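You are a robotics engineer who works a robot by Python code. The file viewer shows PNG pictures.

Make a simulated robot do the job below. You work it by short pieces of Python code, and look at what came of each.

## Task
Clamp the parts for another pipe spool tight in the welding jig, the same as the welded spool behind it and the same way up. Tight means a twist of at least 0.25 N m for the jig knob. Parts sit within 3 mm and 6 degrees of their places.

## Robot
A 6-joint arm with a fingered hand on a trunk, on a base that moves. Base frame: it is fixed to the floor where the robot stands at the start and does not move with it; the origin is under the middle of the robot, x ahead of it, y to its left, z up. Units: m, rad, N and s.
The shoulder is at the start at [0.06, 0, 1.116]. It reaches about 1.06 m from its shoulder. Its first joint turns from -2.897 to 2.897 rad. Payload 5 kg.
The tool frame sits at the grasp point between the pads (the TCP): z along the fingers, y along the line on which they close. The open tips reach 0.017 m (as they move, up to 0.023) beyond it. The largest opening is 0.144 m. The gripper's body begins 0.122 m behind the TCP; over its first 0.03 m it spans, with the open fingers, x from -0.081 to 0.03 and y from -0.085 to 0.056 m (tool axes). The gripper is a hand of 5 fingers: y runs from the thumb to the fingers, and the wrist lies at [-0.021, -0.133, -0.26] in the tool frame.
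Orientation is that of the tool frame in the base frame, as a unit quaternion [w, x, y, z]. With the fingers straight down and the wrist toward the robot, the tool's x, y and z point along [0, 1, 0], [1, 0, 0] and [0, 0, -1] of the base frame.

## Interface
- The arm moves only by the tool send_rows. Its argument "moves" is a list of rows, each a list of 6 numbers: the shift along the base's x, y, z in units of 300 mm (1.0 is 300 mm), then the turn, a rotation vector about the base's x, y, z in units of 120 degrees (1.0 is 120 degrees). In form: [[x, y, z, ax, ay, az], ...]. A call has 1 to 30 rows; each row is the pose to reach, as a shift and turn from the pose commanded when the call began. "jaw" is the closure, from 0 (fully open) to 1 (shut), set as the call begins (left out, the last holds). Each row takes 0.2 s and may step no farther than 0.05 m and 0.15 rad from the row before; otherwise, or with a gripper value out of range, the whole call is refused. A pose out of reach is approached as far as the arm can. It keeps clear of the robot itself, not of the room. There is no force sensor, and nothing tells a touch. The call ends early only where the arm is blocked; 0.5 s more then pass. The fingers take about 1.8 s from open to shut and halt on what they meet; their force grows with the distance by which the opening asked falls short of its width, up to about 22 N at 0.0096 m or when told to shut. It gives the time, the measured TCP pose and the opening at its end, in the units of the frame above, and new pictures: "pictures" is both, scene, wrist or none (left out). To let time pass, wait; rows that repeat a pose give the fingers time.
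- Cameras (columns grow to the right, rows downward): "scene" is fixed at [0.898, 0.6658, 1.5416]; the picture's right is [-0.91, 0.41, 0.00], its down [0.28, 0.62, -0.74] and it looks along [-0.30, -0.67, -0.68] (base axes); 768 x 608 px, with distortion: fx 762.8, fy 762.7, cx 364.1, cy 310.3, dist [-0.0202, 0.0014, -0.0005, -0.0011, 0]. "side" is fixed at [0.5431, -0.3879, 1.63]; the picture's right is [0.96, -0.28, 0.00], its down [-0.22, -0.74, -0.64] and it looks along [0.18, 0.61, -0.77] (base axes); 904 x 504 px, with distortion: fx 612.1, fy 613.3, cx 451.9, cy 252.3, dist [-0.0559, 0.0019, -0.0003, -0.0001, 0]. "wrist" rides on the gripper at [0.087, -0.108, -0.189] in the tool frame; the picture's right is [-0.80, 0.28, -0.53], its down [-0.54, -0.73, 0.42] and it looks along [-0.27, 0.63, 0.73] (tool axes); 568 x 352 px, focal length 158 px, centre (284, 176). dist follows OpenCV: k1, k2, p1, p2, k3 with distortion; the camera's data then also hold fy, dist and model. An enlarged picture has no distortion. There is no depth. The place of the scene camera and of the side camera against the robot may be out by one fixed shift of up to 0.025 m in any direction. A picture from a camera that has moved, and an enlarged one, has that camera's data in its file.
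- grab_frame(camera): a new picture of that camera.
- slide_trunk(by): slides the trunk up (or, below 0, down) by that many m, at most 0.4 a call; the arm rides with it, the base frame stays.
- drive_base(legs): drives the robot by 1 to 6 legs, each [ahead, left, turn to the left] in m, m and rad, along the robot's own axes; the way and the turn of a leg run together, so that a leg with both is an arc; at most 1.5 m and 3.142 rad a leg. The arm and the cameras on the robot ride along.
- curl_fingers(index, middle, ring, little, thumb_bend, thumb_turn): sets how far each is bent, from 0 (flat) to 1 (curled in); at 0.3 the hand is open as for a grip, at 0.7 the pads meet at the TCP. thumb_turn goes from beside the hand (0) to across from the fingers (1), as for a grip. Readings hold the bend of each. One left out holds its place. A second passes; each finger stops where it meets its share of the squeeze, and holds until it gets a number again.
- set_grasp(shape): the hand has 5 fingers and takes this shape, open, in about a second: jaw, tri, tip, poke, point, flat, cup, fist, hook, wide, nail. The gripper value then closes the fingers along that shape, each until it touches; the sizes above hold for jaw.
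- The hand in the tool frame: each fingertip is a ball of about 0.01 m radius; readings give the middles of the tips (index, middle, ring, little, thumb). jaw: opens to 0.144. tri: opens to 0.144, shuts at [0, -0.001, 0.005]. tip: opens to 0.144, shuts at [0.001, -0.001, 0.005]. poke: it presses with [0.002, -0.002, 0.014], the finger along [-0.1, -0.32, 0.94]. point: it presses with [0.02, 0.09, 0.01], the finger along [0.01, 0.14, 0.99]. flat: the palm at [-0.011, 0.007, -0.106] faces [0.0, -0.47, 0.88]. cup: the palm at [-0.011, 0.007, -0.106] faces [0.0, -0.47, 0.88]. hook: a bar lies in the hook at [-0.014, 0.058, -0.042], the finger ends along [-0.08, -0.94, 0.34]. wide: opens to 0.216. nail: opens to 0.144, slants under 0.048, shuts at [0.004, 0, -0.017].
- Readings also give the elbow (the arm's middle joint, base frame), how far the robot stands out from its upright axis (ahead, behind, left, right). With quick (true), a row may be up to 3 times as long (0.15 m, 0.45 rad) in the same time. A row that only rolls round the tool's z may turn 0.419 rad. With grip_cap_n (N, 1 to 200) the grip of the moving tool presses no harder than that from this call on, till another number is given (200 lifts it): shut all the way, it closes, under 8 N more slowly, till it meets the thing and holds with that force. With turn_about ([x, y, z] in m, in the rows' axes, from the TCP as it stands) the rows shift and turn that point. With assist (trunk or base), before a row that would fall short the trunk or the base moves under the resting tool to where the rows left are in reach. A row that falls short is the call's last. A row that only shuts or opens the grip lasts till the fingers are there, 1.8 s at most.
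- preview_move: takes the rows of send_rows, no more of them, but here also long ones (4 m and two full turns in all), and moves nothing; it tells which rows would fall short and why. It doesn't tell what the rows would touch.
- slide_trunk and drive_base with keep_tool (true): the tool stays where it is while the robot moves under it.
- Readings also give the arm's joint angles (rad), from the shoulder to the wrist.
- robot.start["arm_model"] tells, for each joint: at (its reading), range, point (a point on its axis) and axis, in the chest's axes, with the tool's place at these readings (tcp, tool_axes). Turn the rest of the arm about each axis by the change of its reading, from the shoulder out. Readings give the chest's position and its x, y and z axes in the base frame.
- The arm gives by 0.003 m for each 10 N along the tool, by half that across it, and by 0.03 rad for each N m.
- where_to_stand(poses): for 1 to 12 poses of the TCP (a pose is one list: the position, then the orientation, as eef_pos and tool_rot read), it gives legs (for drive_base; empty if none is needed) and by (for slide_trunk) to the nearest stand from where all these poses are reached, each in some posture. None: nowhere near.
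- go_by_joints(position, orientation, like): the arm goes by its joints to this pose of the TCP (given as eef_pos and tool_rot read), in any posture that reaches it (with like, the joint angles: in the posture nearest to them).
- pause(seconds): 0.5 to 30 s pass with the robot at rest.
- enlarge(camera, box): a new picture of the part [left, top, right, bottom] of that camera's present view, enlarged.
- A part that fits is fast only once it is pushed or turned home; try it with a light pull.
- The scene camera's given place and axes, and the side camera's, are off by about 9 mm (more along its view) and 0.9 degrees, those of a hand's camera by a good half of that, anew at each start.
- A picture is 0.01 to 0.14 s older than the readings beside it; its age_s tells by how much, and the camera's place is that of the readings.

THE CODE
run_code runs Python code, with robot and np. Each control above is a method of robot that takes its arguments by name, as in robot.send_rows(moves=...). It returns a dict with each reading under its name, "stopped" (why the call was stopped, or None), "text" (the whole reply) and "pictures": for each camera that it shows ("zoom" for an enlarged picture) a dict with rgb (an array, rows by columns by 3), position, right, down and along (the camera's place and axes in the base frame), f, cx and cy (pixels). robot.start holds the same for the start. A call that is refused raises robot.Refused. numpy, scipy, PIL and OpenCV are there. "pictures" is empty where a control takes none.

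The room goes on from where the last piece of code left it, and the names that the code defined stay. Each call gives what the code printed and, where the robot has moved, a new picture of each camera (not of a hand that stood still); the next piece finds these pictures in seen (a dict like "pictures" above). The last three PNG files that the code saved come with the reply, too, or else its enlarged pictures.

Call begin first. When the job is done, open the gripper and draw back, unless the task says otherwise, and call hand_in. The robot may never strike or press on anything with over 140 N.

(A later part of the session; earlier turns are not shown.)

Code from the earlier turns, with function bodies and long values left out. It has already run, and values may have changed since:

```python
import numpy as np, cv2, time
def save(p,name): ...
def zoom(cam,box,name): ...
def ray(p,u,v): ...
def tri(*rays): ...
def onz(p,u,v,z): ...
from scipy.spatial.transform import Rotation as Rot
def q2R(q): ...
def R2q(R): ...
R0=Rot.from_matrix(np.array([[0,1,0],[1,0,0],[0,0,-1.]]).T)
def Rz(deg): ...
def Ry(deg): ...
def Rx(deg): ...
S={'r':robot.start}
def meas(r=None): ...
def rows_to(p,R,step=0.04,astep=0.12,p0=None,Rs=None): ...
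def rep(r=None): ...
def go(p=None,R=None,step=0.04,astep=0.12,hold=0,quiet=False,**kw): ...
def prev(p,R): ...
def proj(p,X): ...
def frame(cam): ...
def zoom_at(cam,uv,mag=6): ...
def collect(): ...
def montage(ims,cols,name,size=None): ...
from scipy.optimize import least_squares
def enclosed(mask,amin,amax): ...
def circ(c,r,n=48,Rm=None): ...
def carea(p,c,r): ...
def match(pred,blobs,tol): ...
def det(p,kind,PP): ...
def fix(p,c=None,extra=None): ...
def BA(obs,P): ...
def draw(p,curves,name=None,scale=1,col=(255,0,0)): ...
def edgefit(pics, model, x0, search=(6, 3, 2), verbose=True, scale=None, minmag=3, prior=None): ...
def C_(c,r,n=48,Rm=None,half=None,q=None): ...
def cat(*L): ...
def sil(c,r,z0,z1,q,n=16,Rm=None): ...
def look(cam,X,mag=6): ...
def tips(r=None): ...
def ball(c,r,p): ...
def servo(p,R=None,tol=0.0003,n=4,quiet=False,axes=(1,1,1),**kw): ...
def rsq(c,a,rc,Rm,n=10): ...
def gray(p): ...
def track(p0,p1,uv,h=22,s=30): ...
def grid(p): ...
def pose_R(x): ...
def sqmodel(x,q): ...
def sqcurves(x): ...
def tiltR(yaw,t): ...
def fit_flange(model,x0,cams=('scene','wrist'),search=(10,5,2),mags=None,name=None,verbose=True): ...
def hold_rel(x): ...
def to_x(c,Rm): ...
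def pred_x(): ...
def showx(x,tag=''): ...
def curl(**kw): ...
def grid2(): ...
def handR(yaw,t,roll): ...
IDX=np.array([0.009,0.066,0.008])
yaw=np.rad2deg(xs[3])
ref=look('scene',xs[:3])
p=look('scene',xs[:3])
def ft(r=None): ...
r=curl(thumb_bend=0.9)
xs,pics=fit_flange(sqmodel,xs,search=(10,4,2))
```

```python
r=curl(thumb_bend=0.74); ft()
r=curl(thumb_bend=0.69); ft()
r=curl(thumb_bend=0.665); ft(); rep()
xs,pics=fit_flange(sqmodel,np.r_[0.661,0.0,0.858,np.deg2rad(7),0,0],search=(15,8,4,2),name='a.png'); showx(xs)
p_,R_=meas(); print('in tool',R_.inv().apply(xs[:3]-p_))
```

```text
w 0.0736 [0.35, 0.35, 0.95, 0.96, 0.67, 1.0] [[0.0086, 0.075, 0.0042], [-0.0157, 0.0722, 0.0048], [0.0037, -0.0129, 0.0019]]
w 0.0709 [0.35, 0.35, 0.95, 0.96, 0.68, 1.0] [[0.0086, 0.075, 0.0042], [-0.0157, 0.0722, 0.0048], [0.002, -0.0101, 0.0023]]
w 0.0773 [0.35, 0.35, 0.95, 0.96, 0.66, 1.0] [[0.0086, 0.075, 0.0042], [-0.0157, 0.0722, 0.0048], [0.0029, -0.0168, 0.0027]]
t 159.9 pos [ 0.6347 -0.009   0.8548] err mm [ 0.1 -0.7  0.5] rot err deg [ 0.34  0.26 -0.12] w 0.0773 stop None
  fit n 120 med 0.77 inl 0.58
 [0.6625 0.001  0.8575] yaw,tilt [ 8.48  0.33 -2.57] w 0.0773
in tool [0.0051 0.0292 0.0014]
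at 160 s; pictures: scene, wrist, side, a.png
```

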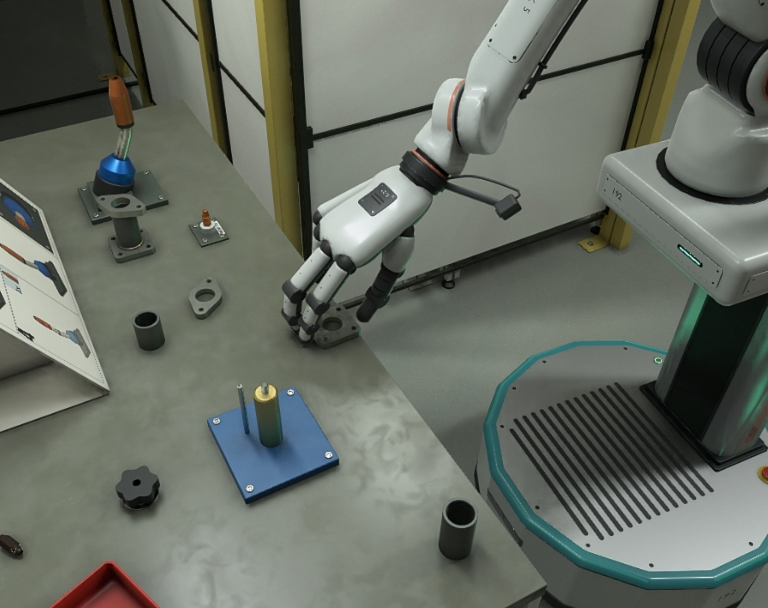

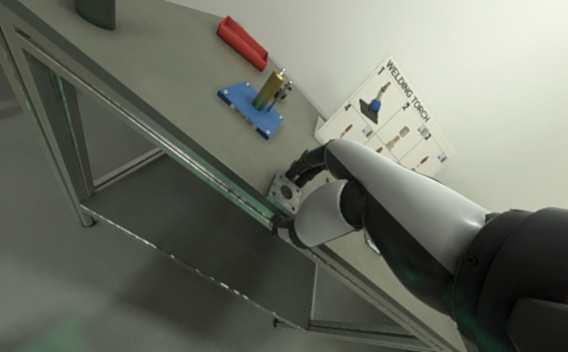

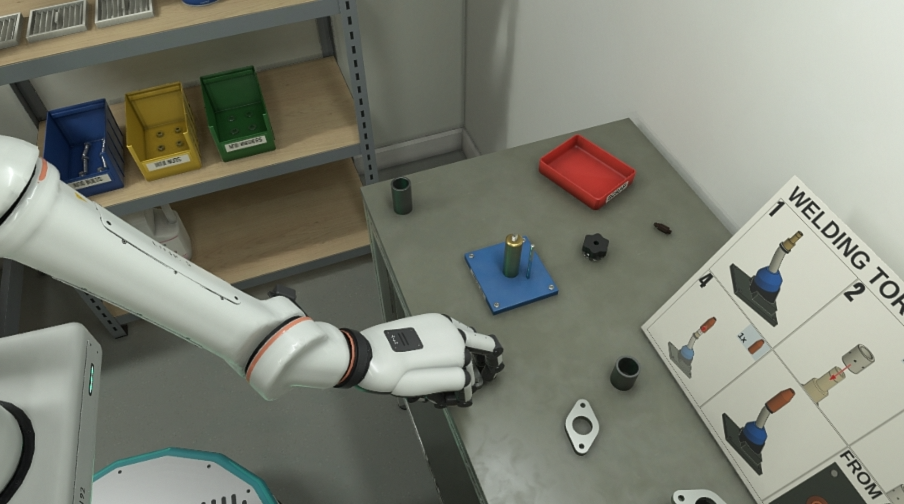

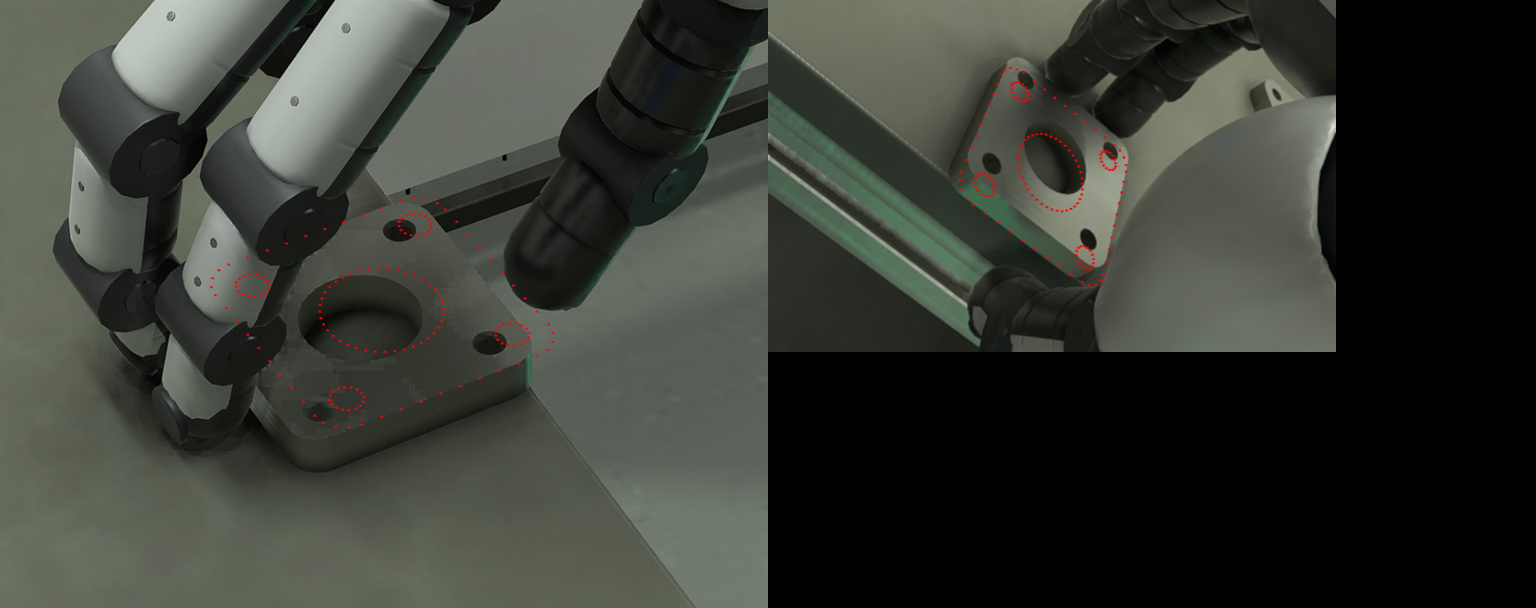

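```python
def coarse(pics,model,x0,dx=0.012,dyaw=10,st=0.001,sty=2.5):
    Q=[fix(p) for p in pics]; GR=[]
    for p in pics:
        g=cv2.GaussianBlur(np.asarray(p['rgb']).astype(np.float32).mean(2),(0,0),2.0); GR.append((cv2.Sobel(g,cv2.CV_32F,1,0)/8,cv2.Sobel(g,cv2.CV_32F,0,1)/8))
    best=(-1,None); offs=np.array([[a,b,0] for a in np.arange(-dx,dx+1e-9,st) for b in np.arange(-dx,dx+1e-9,st)])
    for dy in np.arange(-dyaw,dyaw+1e-9,sty):
        x=np.array(x0,float); 
        if dyaw: x[3]+=np.deg2rad(dy)
        sc=np.zeros(len(offs))
        for q,(gx,gy) in zip(Q,GR):
            Pn,T,vis=model(x,q); Pn,T=Pn[vis],T[vis]; t=proj(q,Pn+T*1e-4)-proj(q,Pn); t/=np.linalg.norm(t,axis=1)[:,None]+1e-12
            uv=proj(q,(Pn[None]+offs[:,None]).reshape(-1,3)).reshape(len(offs),-1,2).astype(np.float32)
            a=cv2.remap(gx,uv[...,0],uv[...,1],cv2.INTER_LINEAR); b=cv2.remap(gy,uv[...,0],uv[...,1],cv2.INTER_LINEAR)
            sc+=np.minimum(abs(a*t[:,1]-b*t[:,0]),3).sum(1)-0.5*np.minimum(abs(a*t[:,0]+b*t[:,1]),3).sum(1)
        i=sc.argmax()
        if sc[i]>best[0]: y=x.copy(); y[:3]+=offs[i]; best=(sc[i],y)
    return best[1]
def fit_flange(model,x0,cams=('scene','wrist'),search=(6,4,2),name=None,verbose=True,dx=0,dyaw=0):
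    pics=[look(c,x0[:3],{'wrist':5}.get(c,6)) for c in cams]
    if dx: x0=coarse(pics,model,x0,dx,dyaw)
    x=edgefit(pics,model,x0,search=search,scale=np.r_[[0.001]*3,[0.02]*(len(x0)-3)],verbose=verbose)
    if name: montage([draw(p,[model(x,fix(p))[0]]) for p in pics],len(pics),name)
    return x,pics
curl(thumb_bend=0.6)
Rg=handR(7,8,5.5); 
ibnow=meas()[0]+meas()[1].apply(IDX)
tg=ibnow+[0.007,0.0005,0.003]-Rg.apply(IDX)
go(tg,Rg,step=0.004,hold=1)
curl(index=0.41,middle=0.41); ft()
xs,pics=fit_flange(sqmodel,np.r_[0.665,0.0,0.858,np.deg2rad(7),0,0],dx=0.012,dyaw=10,name='a.png'); showx(xs)
p_,R_=meas(); print('in tool',R_.inv().apply(xs[:3]-p_))
```

```text
t 162.4 pos [ 0.6399 -0.0088  0.8605] err mm [-0.8 -3.9  1.6] rot err deg [1.11 0.19 1.92] w 0.0894 stop None
w 0.0765 [0.41, 0.41, 0.95, 0.96, 0.52, 1.0] [[0.0085, 0.0615, 0.0064], [-0.0151, 0.0626, 0.0065], [0.0023, -0.0291, 0.0049]]
  fit n 283 med 0.46 inl 0.82
 [0.6607 0.0031 0.858 ] yaw,tilt [1.35 0.27 0.24] w 0.0765
in tool [0.009  0.0218 0.0047]
at 164 s; pictures: scene, wrist, side, a.png
```

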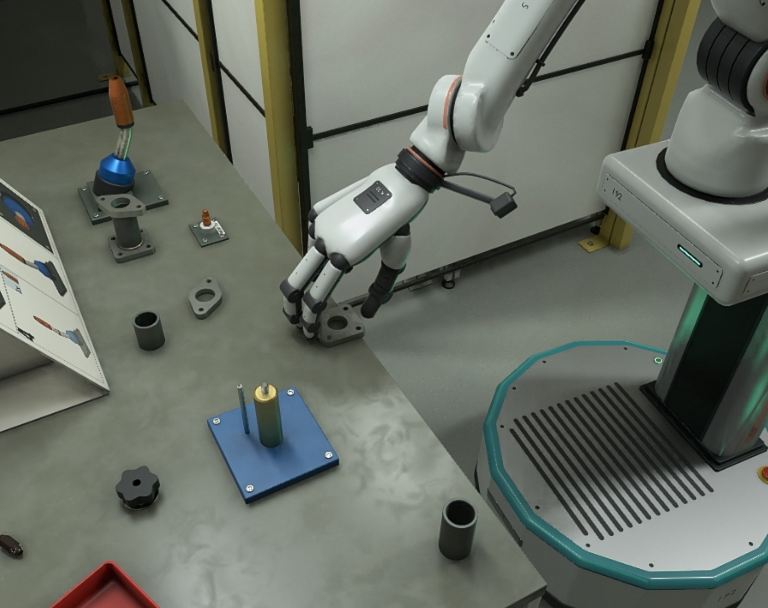

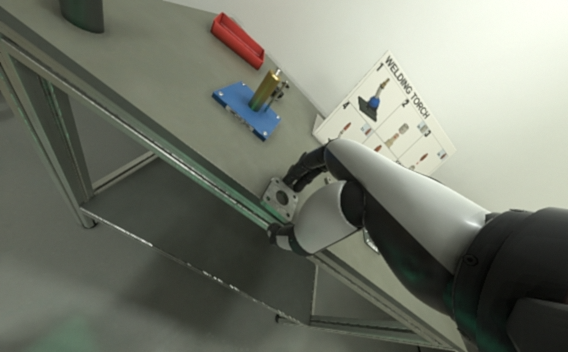

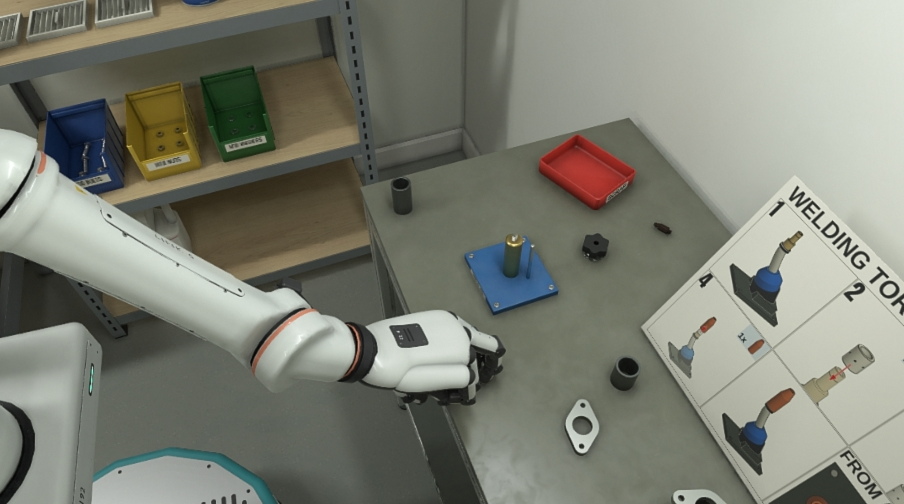

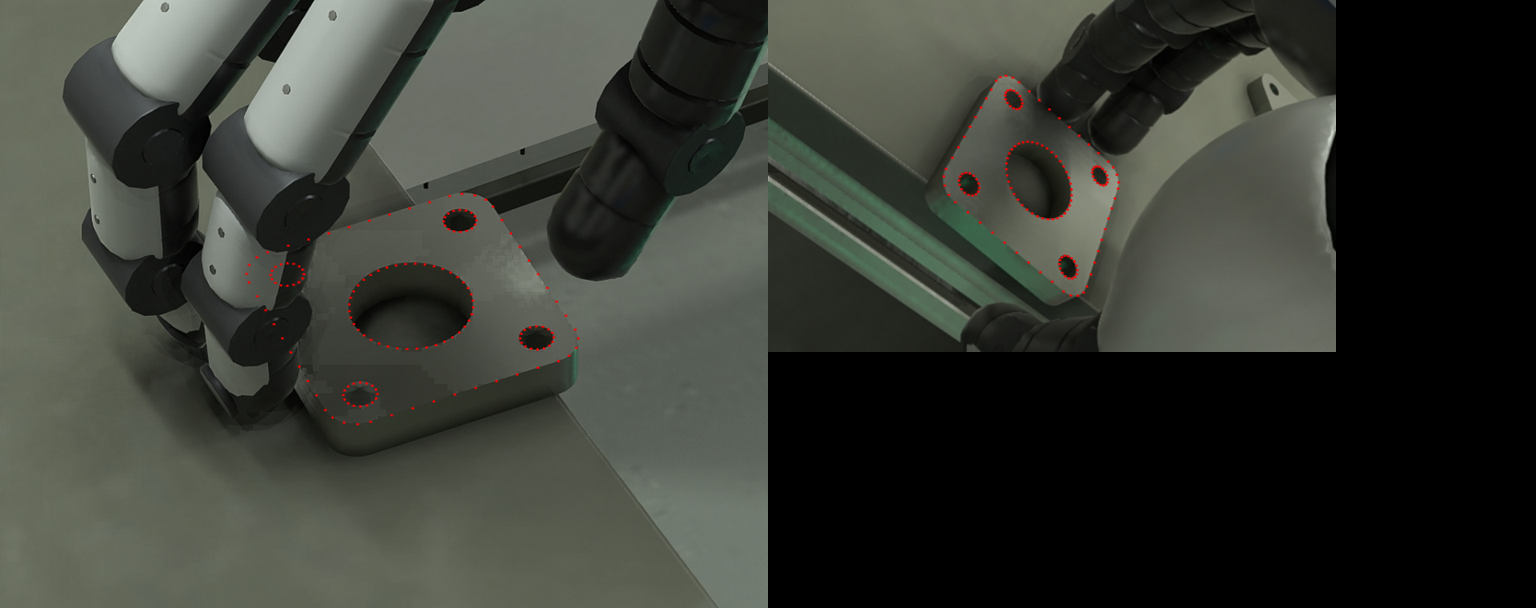

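```python
AM=robot.start['arm_model']; AT=np.array(AM['at']); RNG=np.array(AM['range']); APT=np.array(AM['point']); AAX=np.array(AM['axis'])
TOOLM=np.array(AM['tool_axes']).T
def fk(q,chest):
    Rm=np.eye(3); t=np.zeros(3)
    for i in range(7):
        if i==2: continue
        a=AAX[i]/np.linalg.norm(AAX[i]); Ri=Rot.from_rotvec(a*(q[i]-AT[i])).as_matrix()
        t=t+Rm@(APT[i]-Ri@APT[i]); Rm=Rm@Ri
    return Rm@np.array(AM['tcp'])+t+chest, Rot.from_matrix(Rm@TOOLM)
IDX6=[0,1,3,4,5,6]
def ik(p,R,q0,chest):
    def f(y):
        q=np.zeros(7); q[IDX6]=y; pp,RR=fk(q,chest); return np.r_[pp-p,0.3*(RR*R.inv()).as_rotvec()]
    s=least_squares(f,np.clip(np.array(q0)[IDX6],RNG[IDX6,0]+1e-3,RNG[IDX6,1]-1e-3),bounds=(RNG[IDX6,0],RNG[IDX6,1])); q=np.zeros(7); q[IDX6]=s.x
    return q,np.linalg.norm(s.fun),np.linalg.svd(s.jac)[1][-1]
r=S['r']; print(r['joint angles'],r['chest position']); rep(); print(fk(r['joint angles'],np.array(r['chest position']))[0])
qs=[0,0.3,0,1.8,0,0.8,-0.6]
for dz in (0,-0.1,-0.2,-0.3):
    ch=np.array([0.002,0,1.116+dz]); print(dz)
    for nm,p,R in (('pick',[0.64,-0.005,0.857],handR(5,8,5.5)),('jig hi',[0.775,0.143,0.96],handR(5,8,5.5)),('jig lo',[0.775,0.143,0.88],handR(5,8,5.5)),('oval jig',[0.78,0.135,0.94],handR(50,8,5.5)),('knob',[0.947,0.157,0.87],R0),('k+60',[0.798,0.149,0.96],Rz(60)*R0),('k-60',[0.798,0.149,0.96],Rz(-60)*R0)):
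        q,e,sv=ik(np.array(p),R,qs,ch); print('  ',nm,np.round(q,2),round(e,4),round(sv,3))
```

```text
[0.089, 0.379, 0.0, 2.215, 2.615, 0.3, -2.993] [0.0005, 0.0009, 1.1161]
t 163.7 pos [ 0.6399 -0.0088  0.8603] err mm [-0.8 -3.9  1.4] rot err deg [1.11 0.19 1.92] w 0.0765 stop None
[ 0.6389 -0.0087  0.8608]
0
   pick [ 0.04  0.38  0.    2.23  0.03 -0.3  -0.03] 0.0 0.036
   jig hi [-0.24  0.5   0.    1.69 -0.89  0.29  0.78] 0.0 0.032
   jig lo [-0.24  0.63  0.    1.71 -1.5   0.21  1.44] 0.0 0.021
   oval jig [-0.02  0.65  0.    1.51  0.84  0.7  -1.83] 0.0 0.07
   knob [-0.18  1.34  0.    0.4  -0.39  0.9   0.02] 0.0 0.021
   k+60 [-0.03  0.84  0.    1.08  0.36  1.13 -1.64] 0.0 0.077
   k-60 [-0.37  0.88  0.    1.01 -1.1   1.46  1.23] 0.0 0.069
-0.1
   pick [ 0.04  0.15  0.    2.2  -1.06 -0.01  0.93] 0.0 0.002
   jig hi [-0.24  0.39  0.    1.6  -0.59  0.49  0.35] 0.0 0.057
   jig lo [-0.24  0.48  0.    1.68 -0.8   0.33  0.66] 0.0 0.037
   oval jig [-0.02  0.53  0.    1.43  0.6   0.84 -1.61] 0.0 0.083
   knob [-0.18  1.31  0.    0.21 -0.44  1.15 -0.1 ] 0.0036 0.0
   k+60 [-0.03  0.78  0.    0.93  0.23  1.33 -1.57] 0.0 0.067
   k-60 [-0.37  0.83  0.    0.85 -1.15  1.67  1.01] 0.0 0.057
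-0.2
   pick [ 0.04 -0.01  0.    2.11 -0.03  0.29 -0.26] 0.0 0.032
   jig hi [-0.24  0.33  0.    1.43 -0.5   0.73  0.12] 0.0 0.082
   jig lo [-0.24  0.37  0.    1.57 -0.56  0.54  0.3 ] 0.0 0.062
   oval jig [-0.02  0.48  0.    1.27  0.4   1.03 -1.46] 0.0 0.087
   knob [-0.18  1.19  0.    0.21 -0.47  1.26 -0.15] 0.0187 0.0
   k+60 [-0.03  0.83  0.    0.61  0.06  1.63 -1.52] 0.0 0.04
   k-60 [-0.37  0.92  0.    0.45 -1.31  2.02  0.66] 0.0 0.022
-0.3
   pick [ 0.04 -0.09  0.    1.94 -0.13  0.58 -0.31] 0.0 0.061
   jig hi [-0.24  0.34  0.    1.18 -0.51  1.02 -0.06] 0.0 0.082
   jig lo [-0.24  0.32  0.    1.39 -0.5   0.79  0.08] 0.0 0.086
   oval jig [-0.02  0.49  0.    1.    0.22  1.28 -1.37] 0.0 0.073
   knob [-0.18  1.08  0.    0.21 -0.49  1.33 -0.18] 0.0419 0.0
   k+60 [-0.03  0.93  0.    0.21 -0.08  1.91 -1.5 ] 0.0221 0.0
   k-60 [-0.38  0.93  0.    0.21 -1.44  2.2   0.42] 0.0289 0.0
at 164 s; pictures: none, as the robot has not moved
```

```python
def sync(r=None):
    if r is not None: S['r']=r
    S['p'],S['R']=meas()
curl(index=0.37,middle=0.37)
sync(); go(S['p']+[0.002,0,0.02],step=0.01,quiet=True); go([0.60,0.0,1.1],quiet=True); go([0.60,0.0,1.33]); print(S['r']['joint angles'])
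sync(robot.slide_trunk(by=-0.3)); print(S['r']['text'])
```

```text
t 170.0 pos [0.5997 0.0001 1.3295] err mm [-0.3  0.1 -0.5] rot err deg [0.16 0.01 0.01] w 0.0842 stop None
[0.077, -0.183, 0.0, 1.607, -0.168, 1.098, -0.579]
time_s: 174.3
eef_pos: [0.5991, -0.0008, 1.0286]
tool_rot: [0.073, 0.651, 0.755, 0.029]
width: 0.0842
shape: fingers
bend: [0.37, 0.37, 0.95, 0.96, 0.51, 1.0]
fingertips: [[0.0089, 0.069, 0.0061], [-0.016, 0.0699, 0.0059], [-0.0363, -0.01, -0.0779], [-0.0522, -0.0101, -0.0882], [0.0018, -0.0295, 0.0038]]
joint angles: [0.077, -0.185, 0.0, 1.614, -0.166, 1.091, -0.578]
elbow: [0.0319, -0.0005, 1.1734]
trunk travel left (down, up): [-0.225, 0.365]
robot x, y, heading: [-0.0007, -0.0017, -0.005]
stands out: [0.698, 0.319, 0.319, 0.319]
chest position: [0.0007, 0.0, 0.8175]
chest axes: [[1.0, 0.0, -0.0005], [0.0, 1.0, -0.0004], [0.0005, 0.0004, 1.0]]
at 174 s; pictures: scene, wrist, side
```

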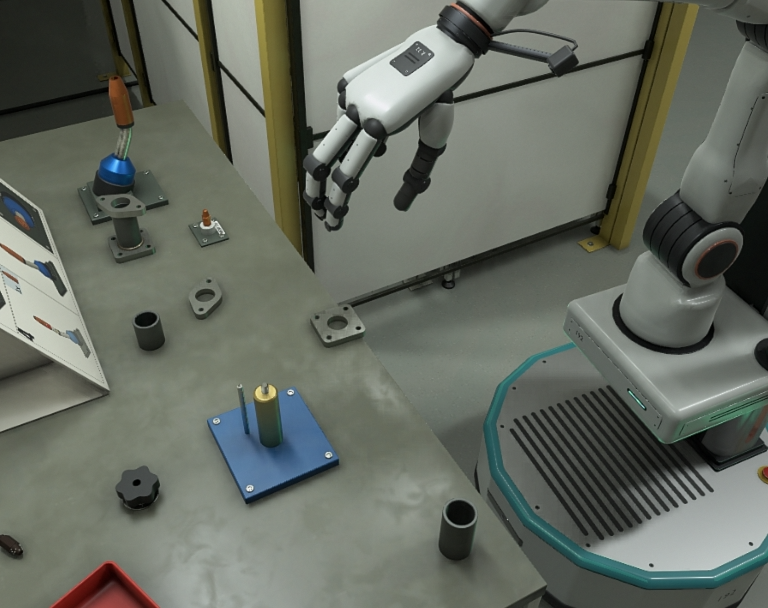

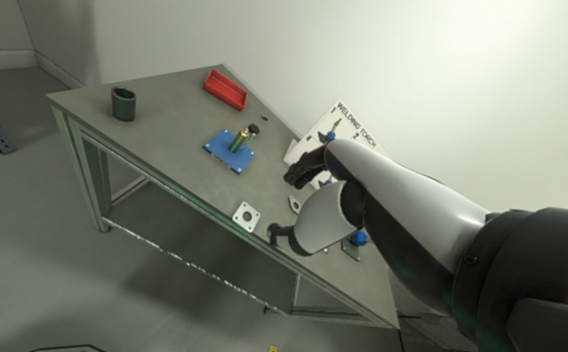

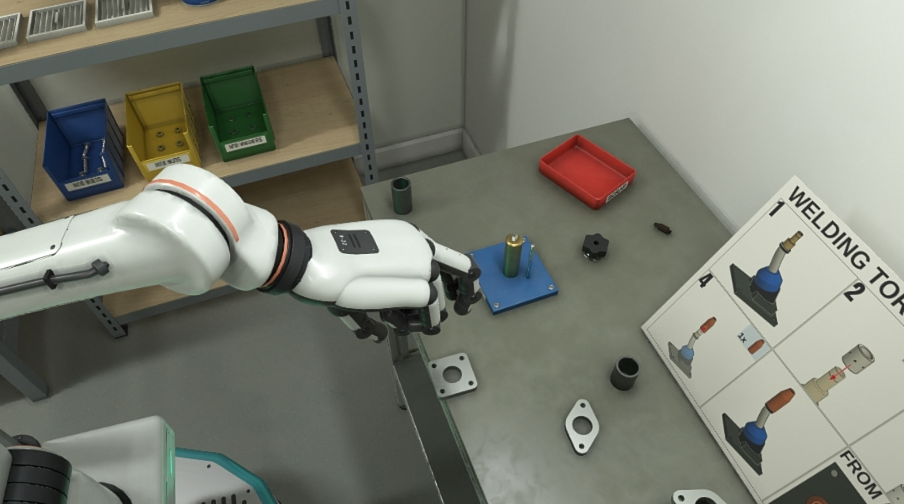

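```python
xs,pics=fit_flange(sqmodel,xs,cams=('scene','side'),dx=0.004,dyaw=5); showx(xs)
curl(index=0.405,middle=0.41,thumb_bend=0.6); ft()
yaw=np.rad2deg(xs[3]); Rg=handR(yaw+2,8,5.5); IDX=np.array([0.009,0.063,0.008])
ib=np.r_[xs[:2],0.848+0.0095]+Rz(yaw).apply([0.029+0.009+0.003,0.004,0]); tg=ib-Rg.apply(IDX); print(tg)
go(tg+[0,0,0.06],Rg,quiet=True); go(tg+[0,0,0.015],hold=1,quiet=True); servo(tg+[0,0,0.015],Rg,tol=0.0007,n=2)
go(S['p']+[0,0,-0.012],step=0.004,hold=1)
for k in range(7):
    go(S['p']+[0,0,-0.001],hold=1,quiet=True); print(S['p'][2].round(4),meas()[0])
    if meas()[0][2]-S['p'][2]>0.0015 and k>1: break
p=look('scene',xs[:3]); save(p,'a.png');p=look('wrist',xs[:3],4); save(p,'b.png')
```

```text
fit n 309 med 0.25 inl 0.98
 [0.6608 0.0027 0.858 ] yaw,tilt [ 1.31 -0.14  0.02] w 0.0842
w 0.0785 [0.4, 0.41, 0.95, 0.96, 0.51, 1.0] [[0.008, 0.0643, 0.0059], [-0.0163, 0.0628, 0.0056], [0.0003, -0.0294, 0.0036]]
[ 0.6386 -0.0042  0.8575]
servo [ 0.6397 -0.0047  0.8715] err [ 1.1 -0.5 -1. ] [ 0.31  0.12 -0.06]
t 179.6 pos [ 0.64   -0.0048  0.8591] err mm [ 1.7 -0.5 -0.8] rot err deg [ 0.05  0.27 -0.24] w 0.0783 stop None
0.8589 [ 0.6389 -0.0042  0.8591]
0.8579 [ 0.6389 -0.0038  0.8584]
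0.8569 [ 0.6387 -0.0048  0.8576]
0.8559 [ 0.6391 -0.005   0.8573]
0.8549 [ 0.6389 -0.0052  0.8574]
at 183 s; pictures: scene, wrist, side, a.png, b.png
```

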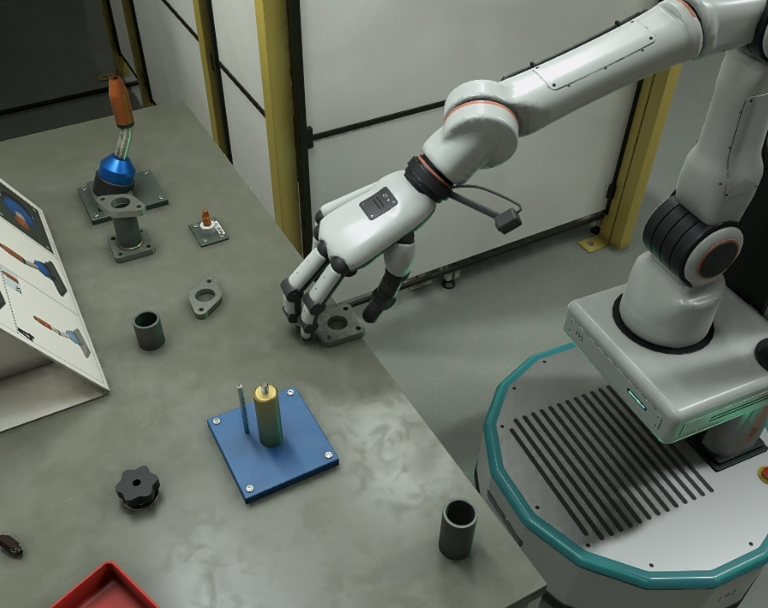

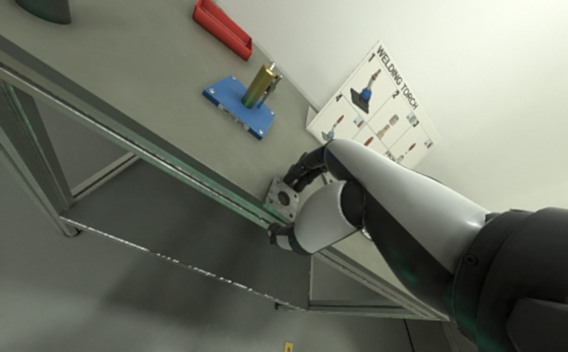

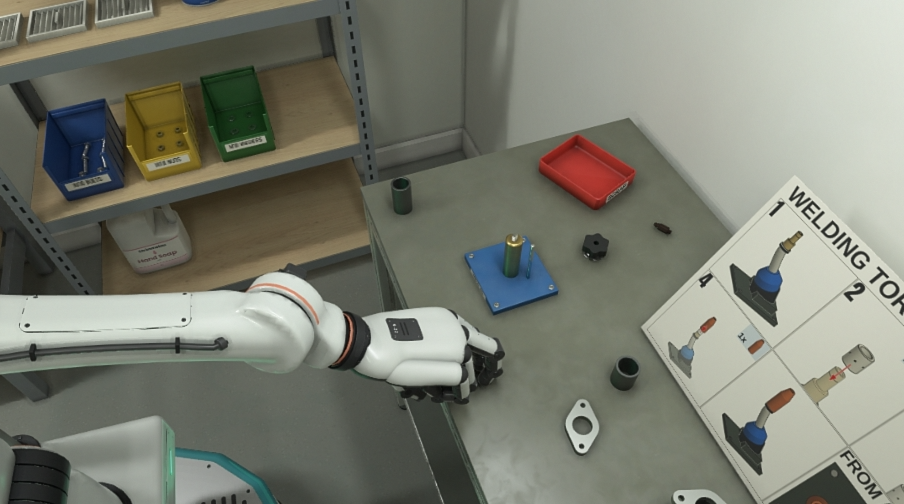

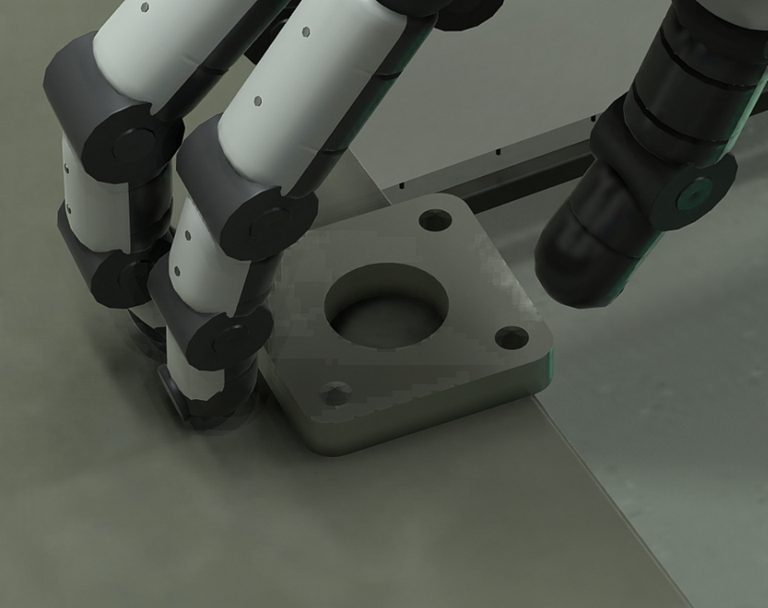

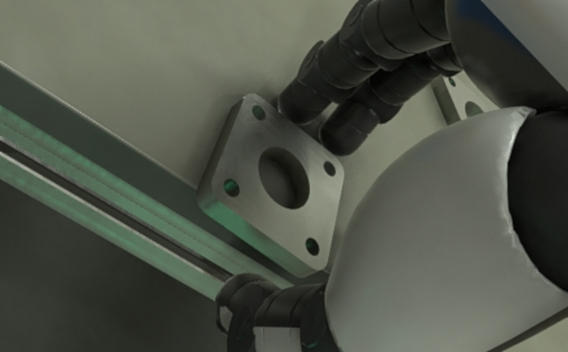

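```python
go(S['p']+[0,0,0.0018],hold=1)
curl(thumb_bend=0.645); ft()
curl(index=0.6,middle=0.44,thumb_bend=0.85); ft()
S['r']=robot.pause(seconds=1.5); ft(); rep()
xs,pics=fit_flange(sqmodel,xs,dx=0.008,dyaw=7.5,name='a.png'); showx(xs); hold_rel(xs); print(S['rel'][0])
```

```text
t 183.8 pos [ 0.6388 -0.0046  0.8581] err mm [ 0.5 -0.3  1.4] rot err deg [ 0.06 -0.22 -0.22] w 0.0765 stop None
w 0.0701 [0.4, 0.41, 0.95, 0.96, 0.65, 1.0] [[0.0074, 0.064, 0.0059], [-0.0159, 0.0623, 0.006], [0.0029, -0.0207, 0.0042]]
w 0.0599 [0.4, 0.41, 0.95, 0.96, 0.67, 1.0] [[0.0113, 0.0634, 0.006], [-0.0163, 0.0635, 0.007], [0.0028, -0.0113, 0.0022]]
w 0.0599 [0.4, 0.41, 0.95, 0.96, 0.67, 1.0] [[0.0113, 0.0634, 0.006], [-0.0163, 0.0635, 0.007], [0.0041, -0.0111, 0.0024]]
t 187.7 pos [ 0.6385 -0.005   0.858 ] err mm [ 0.2 -0.7  1.3] rot err deg [ 0.07 -0.39 -0.29] w 0.0599 stop None
  fit n 272 med 0.49 inl 0.84
 [0.6649 0.0036 0.8582] yaw,tilt [2.12 0.07 1.77] w 0.0599
[0.0074 0.0266 0.0031]
at 188 s; pictures: scene, wrist, side, a.png
```

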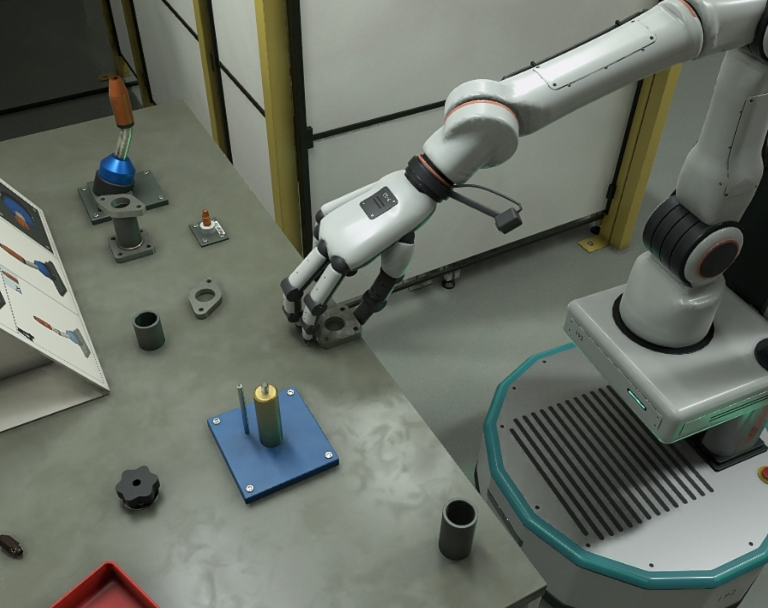

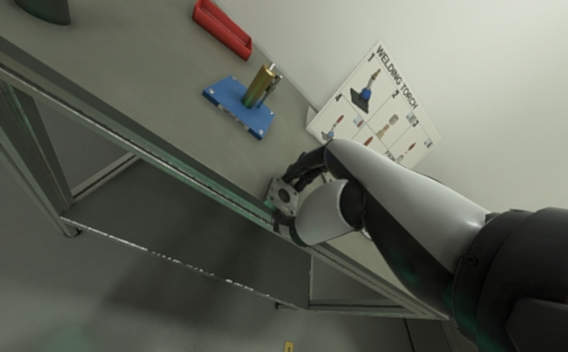

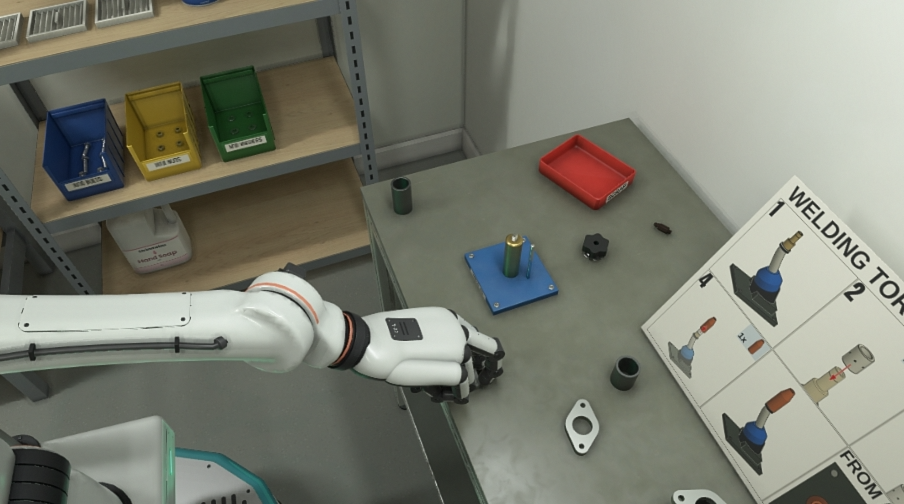

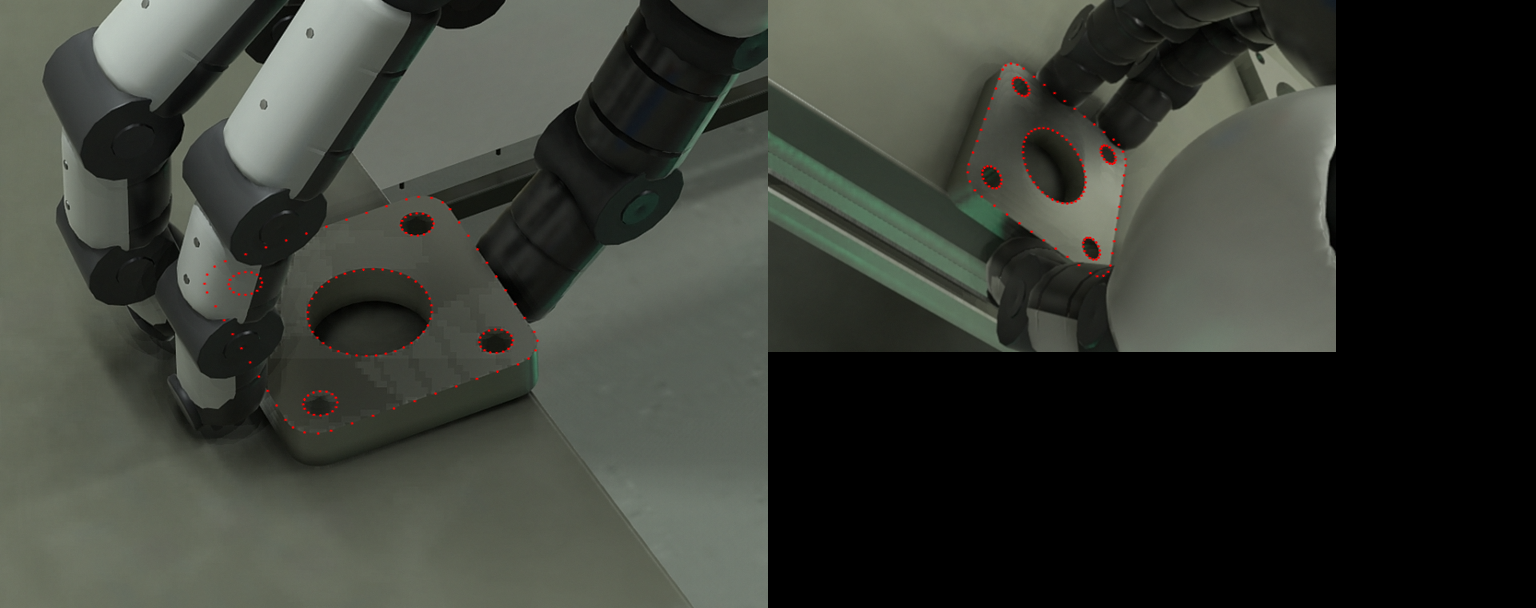

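```python
def check(model,tag='',name=None,cams=('scene','wrist'),**kw):
    x0=pred_x(); x,pics=fit_flange(model,x0,cams=cams,name=name,verbose=False,**kw); hold_rel(x)
    # pose in the hand from the wrist picture alone
    p_,R_=meas(); print(tag,np.round(x[:3],4),'yaw,tilt',np.round(np.rad2deg(x[3:]),2),'w',S['r']['width'],'rel',np.round(S['rel'][0]*1000,1),np.array(S['r']['fingertips'])[[0,1,4],1])
    return x
go(S['p']+[0,0,0.003],step=0.0015,hold=1,quiet=True); xs=check(sqmodel,'3')
go(S['p']+[0,0,0.003],step=0.0015,hold=1,quiet=True); xs=check(sqmodel,'6')
for k in range(2):
    S['r']=robot.pause(seconds=5); xs=check(sqmodel,'wait',name='a.png')
    if S['r']['width']<0.05: break
```

```text
3 [0.6654 0.0042 0.8588] yaw,tilt [ 2.27 -0.09  2.49] w 0.0599 rel [ 8.  27.2  2.4] [ 0.0622  0.0635 -0.0111]
6 [0.6666 0.0064 0.8662] yaw,tilt [4.99 0.11 1.82] w 0.0515 rel [ 8.3 26.8  2.9] [ 0.0616  0.0605 -0.0038]
wait [0.6668 0.0062 0.8665] yaw,tilt [ 7.12 -1.08 -0.83] w 0.0515 rel [ 8.3 26.9  2.8] [ 0.0613  0.0605 -0.0046]
wait [0.6666 0.006  0.8667] yaw,tilt [ 7.78 -0.35 -0.68] w 0.0515 rel [ 8.1 26.8  2.6] [ 0.0613  0.0605 -0.0046]
at 199 s; pictures: scene, wrist, side, a.png
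```

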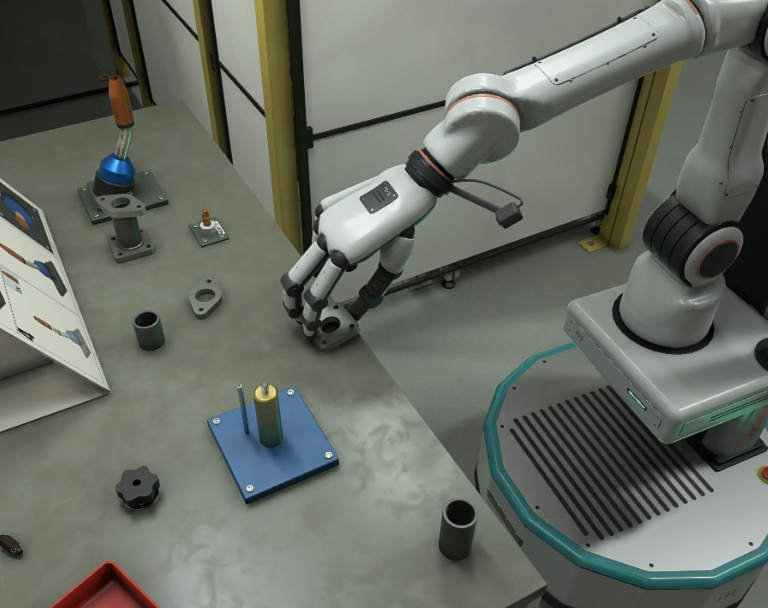

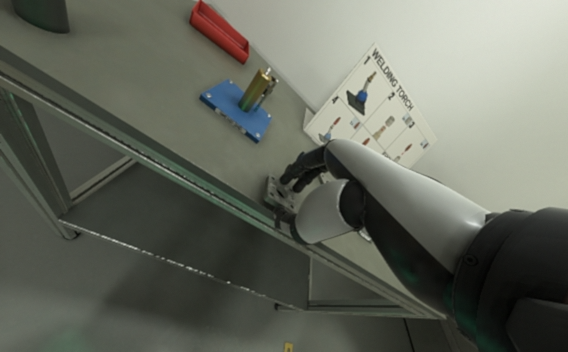

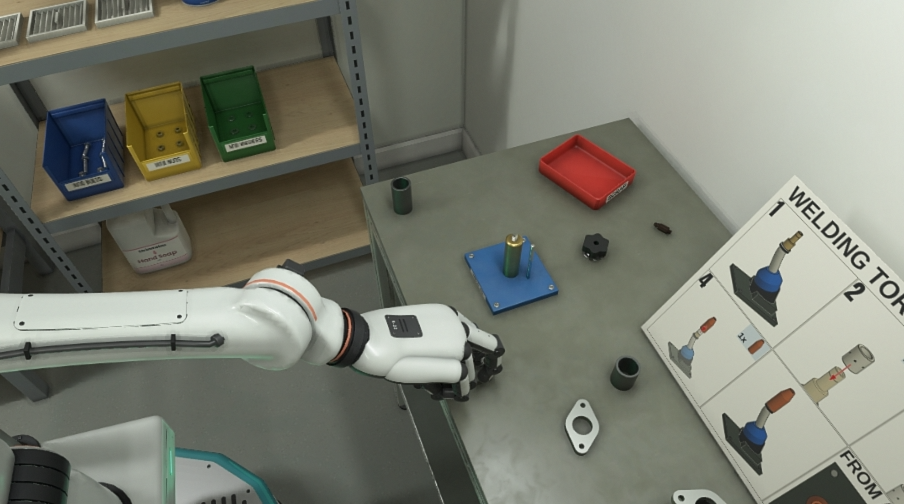

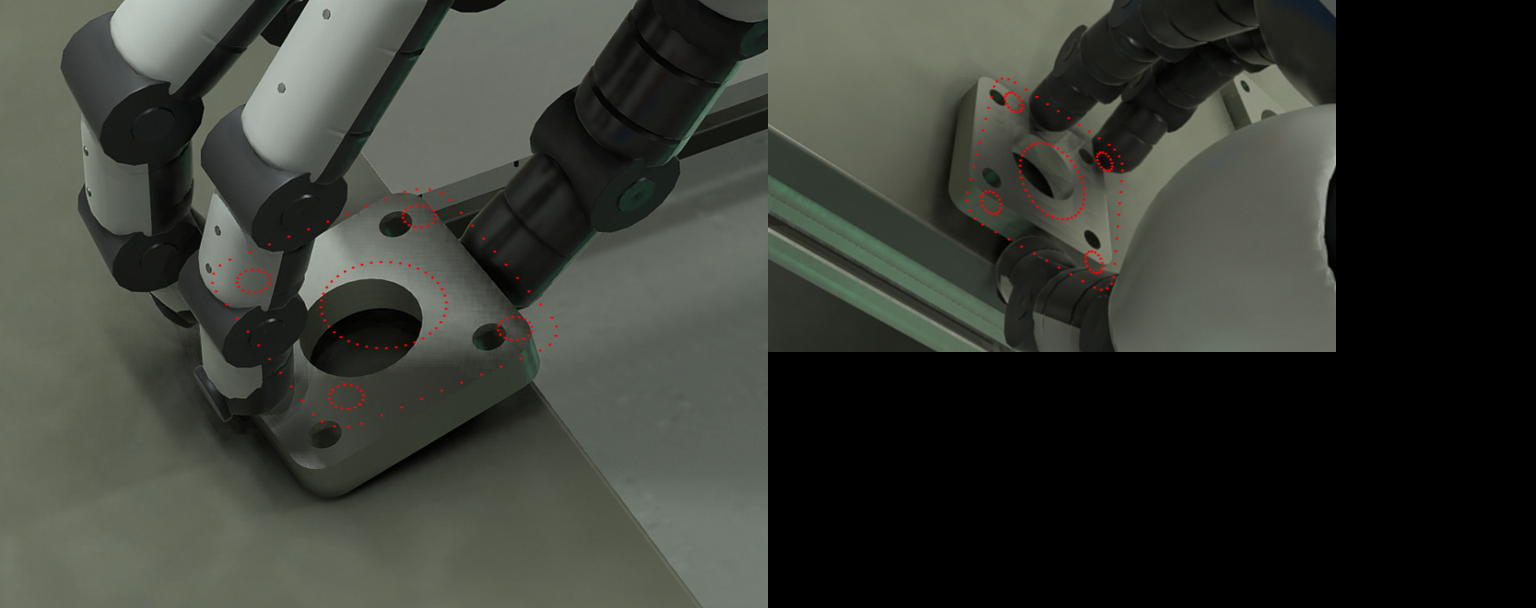

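```python
rep(); print(S['p'])
go(S['p']+[0,0,-0.003],step=0.0015,hold=1)
curl(thumb_bend=0.69); ft()
curl(thumb_bend=0.66); ft()
p=look('scene',xs[:3]); save(p,'a.png')
```

```text
t 199.5 pos [ 0.6401 -0.0032  0.8659] err mm [1.8 1.1 3.2] rot err deg [ 0.17 -0.64 -0.44] w 0.0515 stop None
[ 0.6383 -0.0043  0.8627]
t 200.1 pos [ 0.6402 -0.0032  0.8654] err mm [1.9 1.1 5.7] rot err deg [ 0.27 -1.04 -0.58] w 0.0516 stop None
w 0.055 [0.43, 0.44, 0.95, 0.96, 0.69, 1.0] [[0.0133, 0.0571, 0.0075], [-0.0143, 0.057, 0.0048], [-0.0012, -0.0112, 0.0033]]
w 0.0614 [0.43, 0.44, 0.95, 0.96, 0.67, 1.0] [[0.0123, 0.0572, 0.007], [-0.0144, 0.0576, 0.0056], [-0.001, -0.0181, 0.0044]]
at 202 s; pictures: scene, wrist, side, a.png
```

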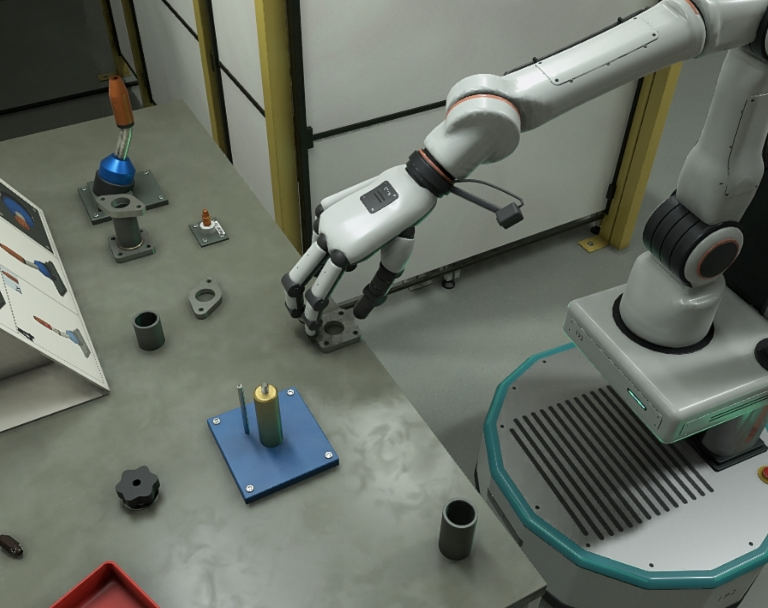

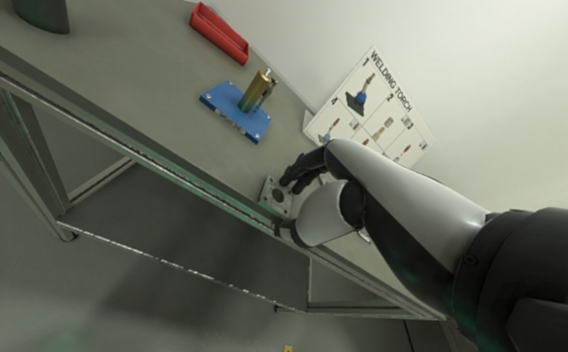

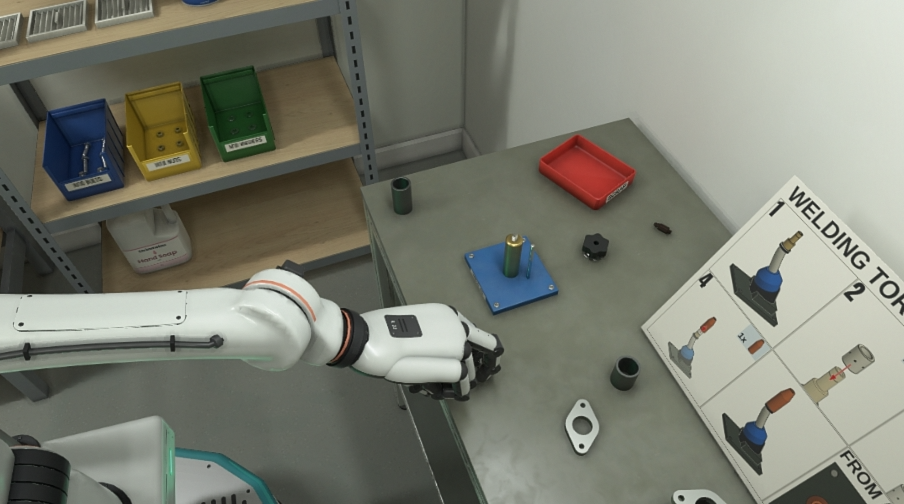

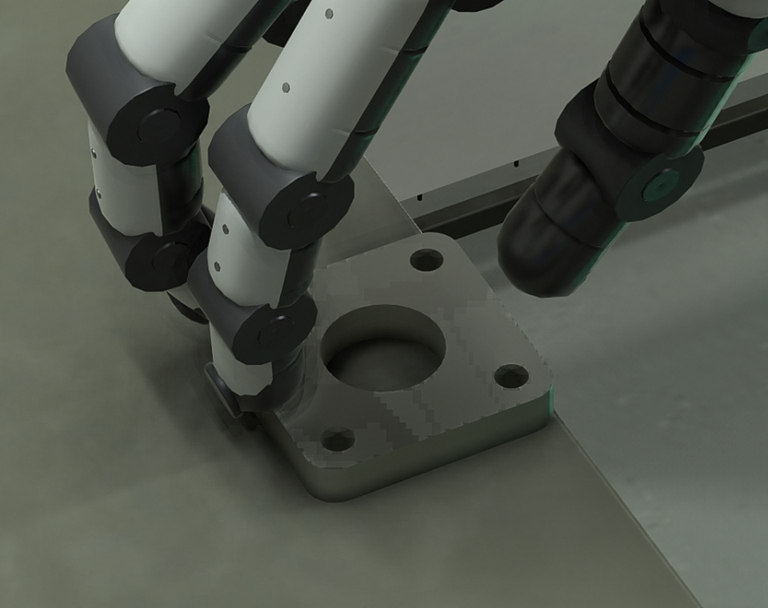

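```python
go(S['p']+[0,0,0.03],step=0.01,quiet=True); go(S['p']+[0,0,0.12],quiet=True)
S['r']=robot.set_grasp(shape='tri')
LP=np.array([0.6694,0.3411]); Rp=tiltR(15,1.2)
tg=np.r_[LP,0.885]-Rp.apply([0,-0.0005,0.0065]); print(prev(tg,Rp))
go([tg[0],tg[1],1.01],Rp,jaw=0.6,quiet=True); go(tg+[0,0,0.06],hold=1,quiet=True); servo(tg+[0,0,0.06],Rp,tol=0.0007,n=2); go(S['p']+[0,0,-0.06],step=0.015,hold=1)
PR=0.0168; PI=0.0135
def pipemodel(x,q):
    Rm=Rot.from_rotvec([x[3],x[4],0]); c=np.array(x[:3]); ax=Rm.apply([0,0,1.])
    return cat(sil(c,PR,-0.058,-0.002,q,Rm=Rm),C_(c-ax*0.06,PR,Rm=Rm,half=1,q=q),C_(c,0.0141,Rm=Rm,half=1,q=q),C_(c,PR-0.0002,Rm=Rm,half=-1,q=q))
xp,pics=fit_flange(pipemodel,np.r_[LP,0.908,0,0],name='a.png'); print(xp)
```

```text
every row is in reach
fingertips at the last pose, as now bent (base frame): [[0.741, 0.374, 0.887], [0.748, 0.349, 0.887], [0.669, 0.304, 0.969], [0.672, 0.288, 0.979], [0.598, 0.323, 0.885]]
servo [0.6691 0.3412 0.9525] err [-0.7  0.   1. ] [0.25 0.01 0.37]
t 211.9 pos [0.6705 0.3421 0.8923] err mm [ 2.4  1.3 -0.6] rot err deg [-0.19  0.31 -0.23] w 0.0575 stop None
  fit n 153 med 0.56 inl 0.75
[ 0.6693  0.3411  0.9078 -0.0046  0.0025]
at 212 s; pictures: scene, wrist, side, a.png
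```

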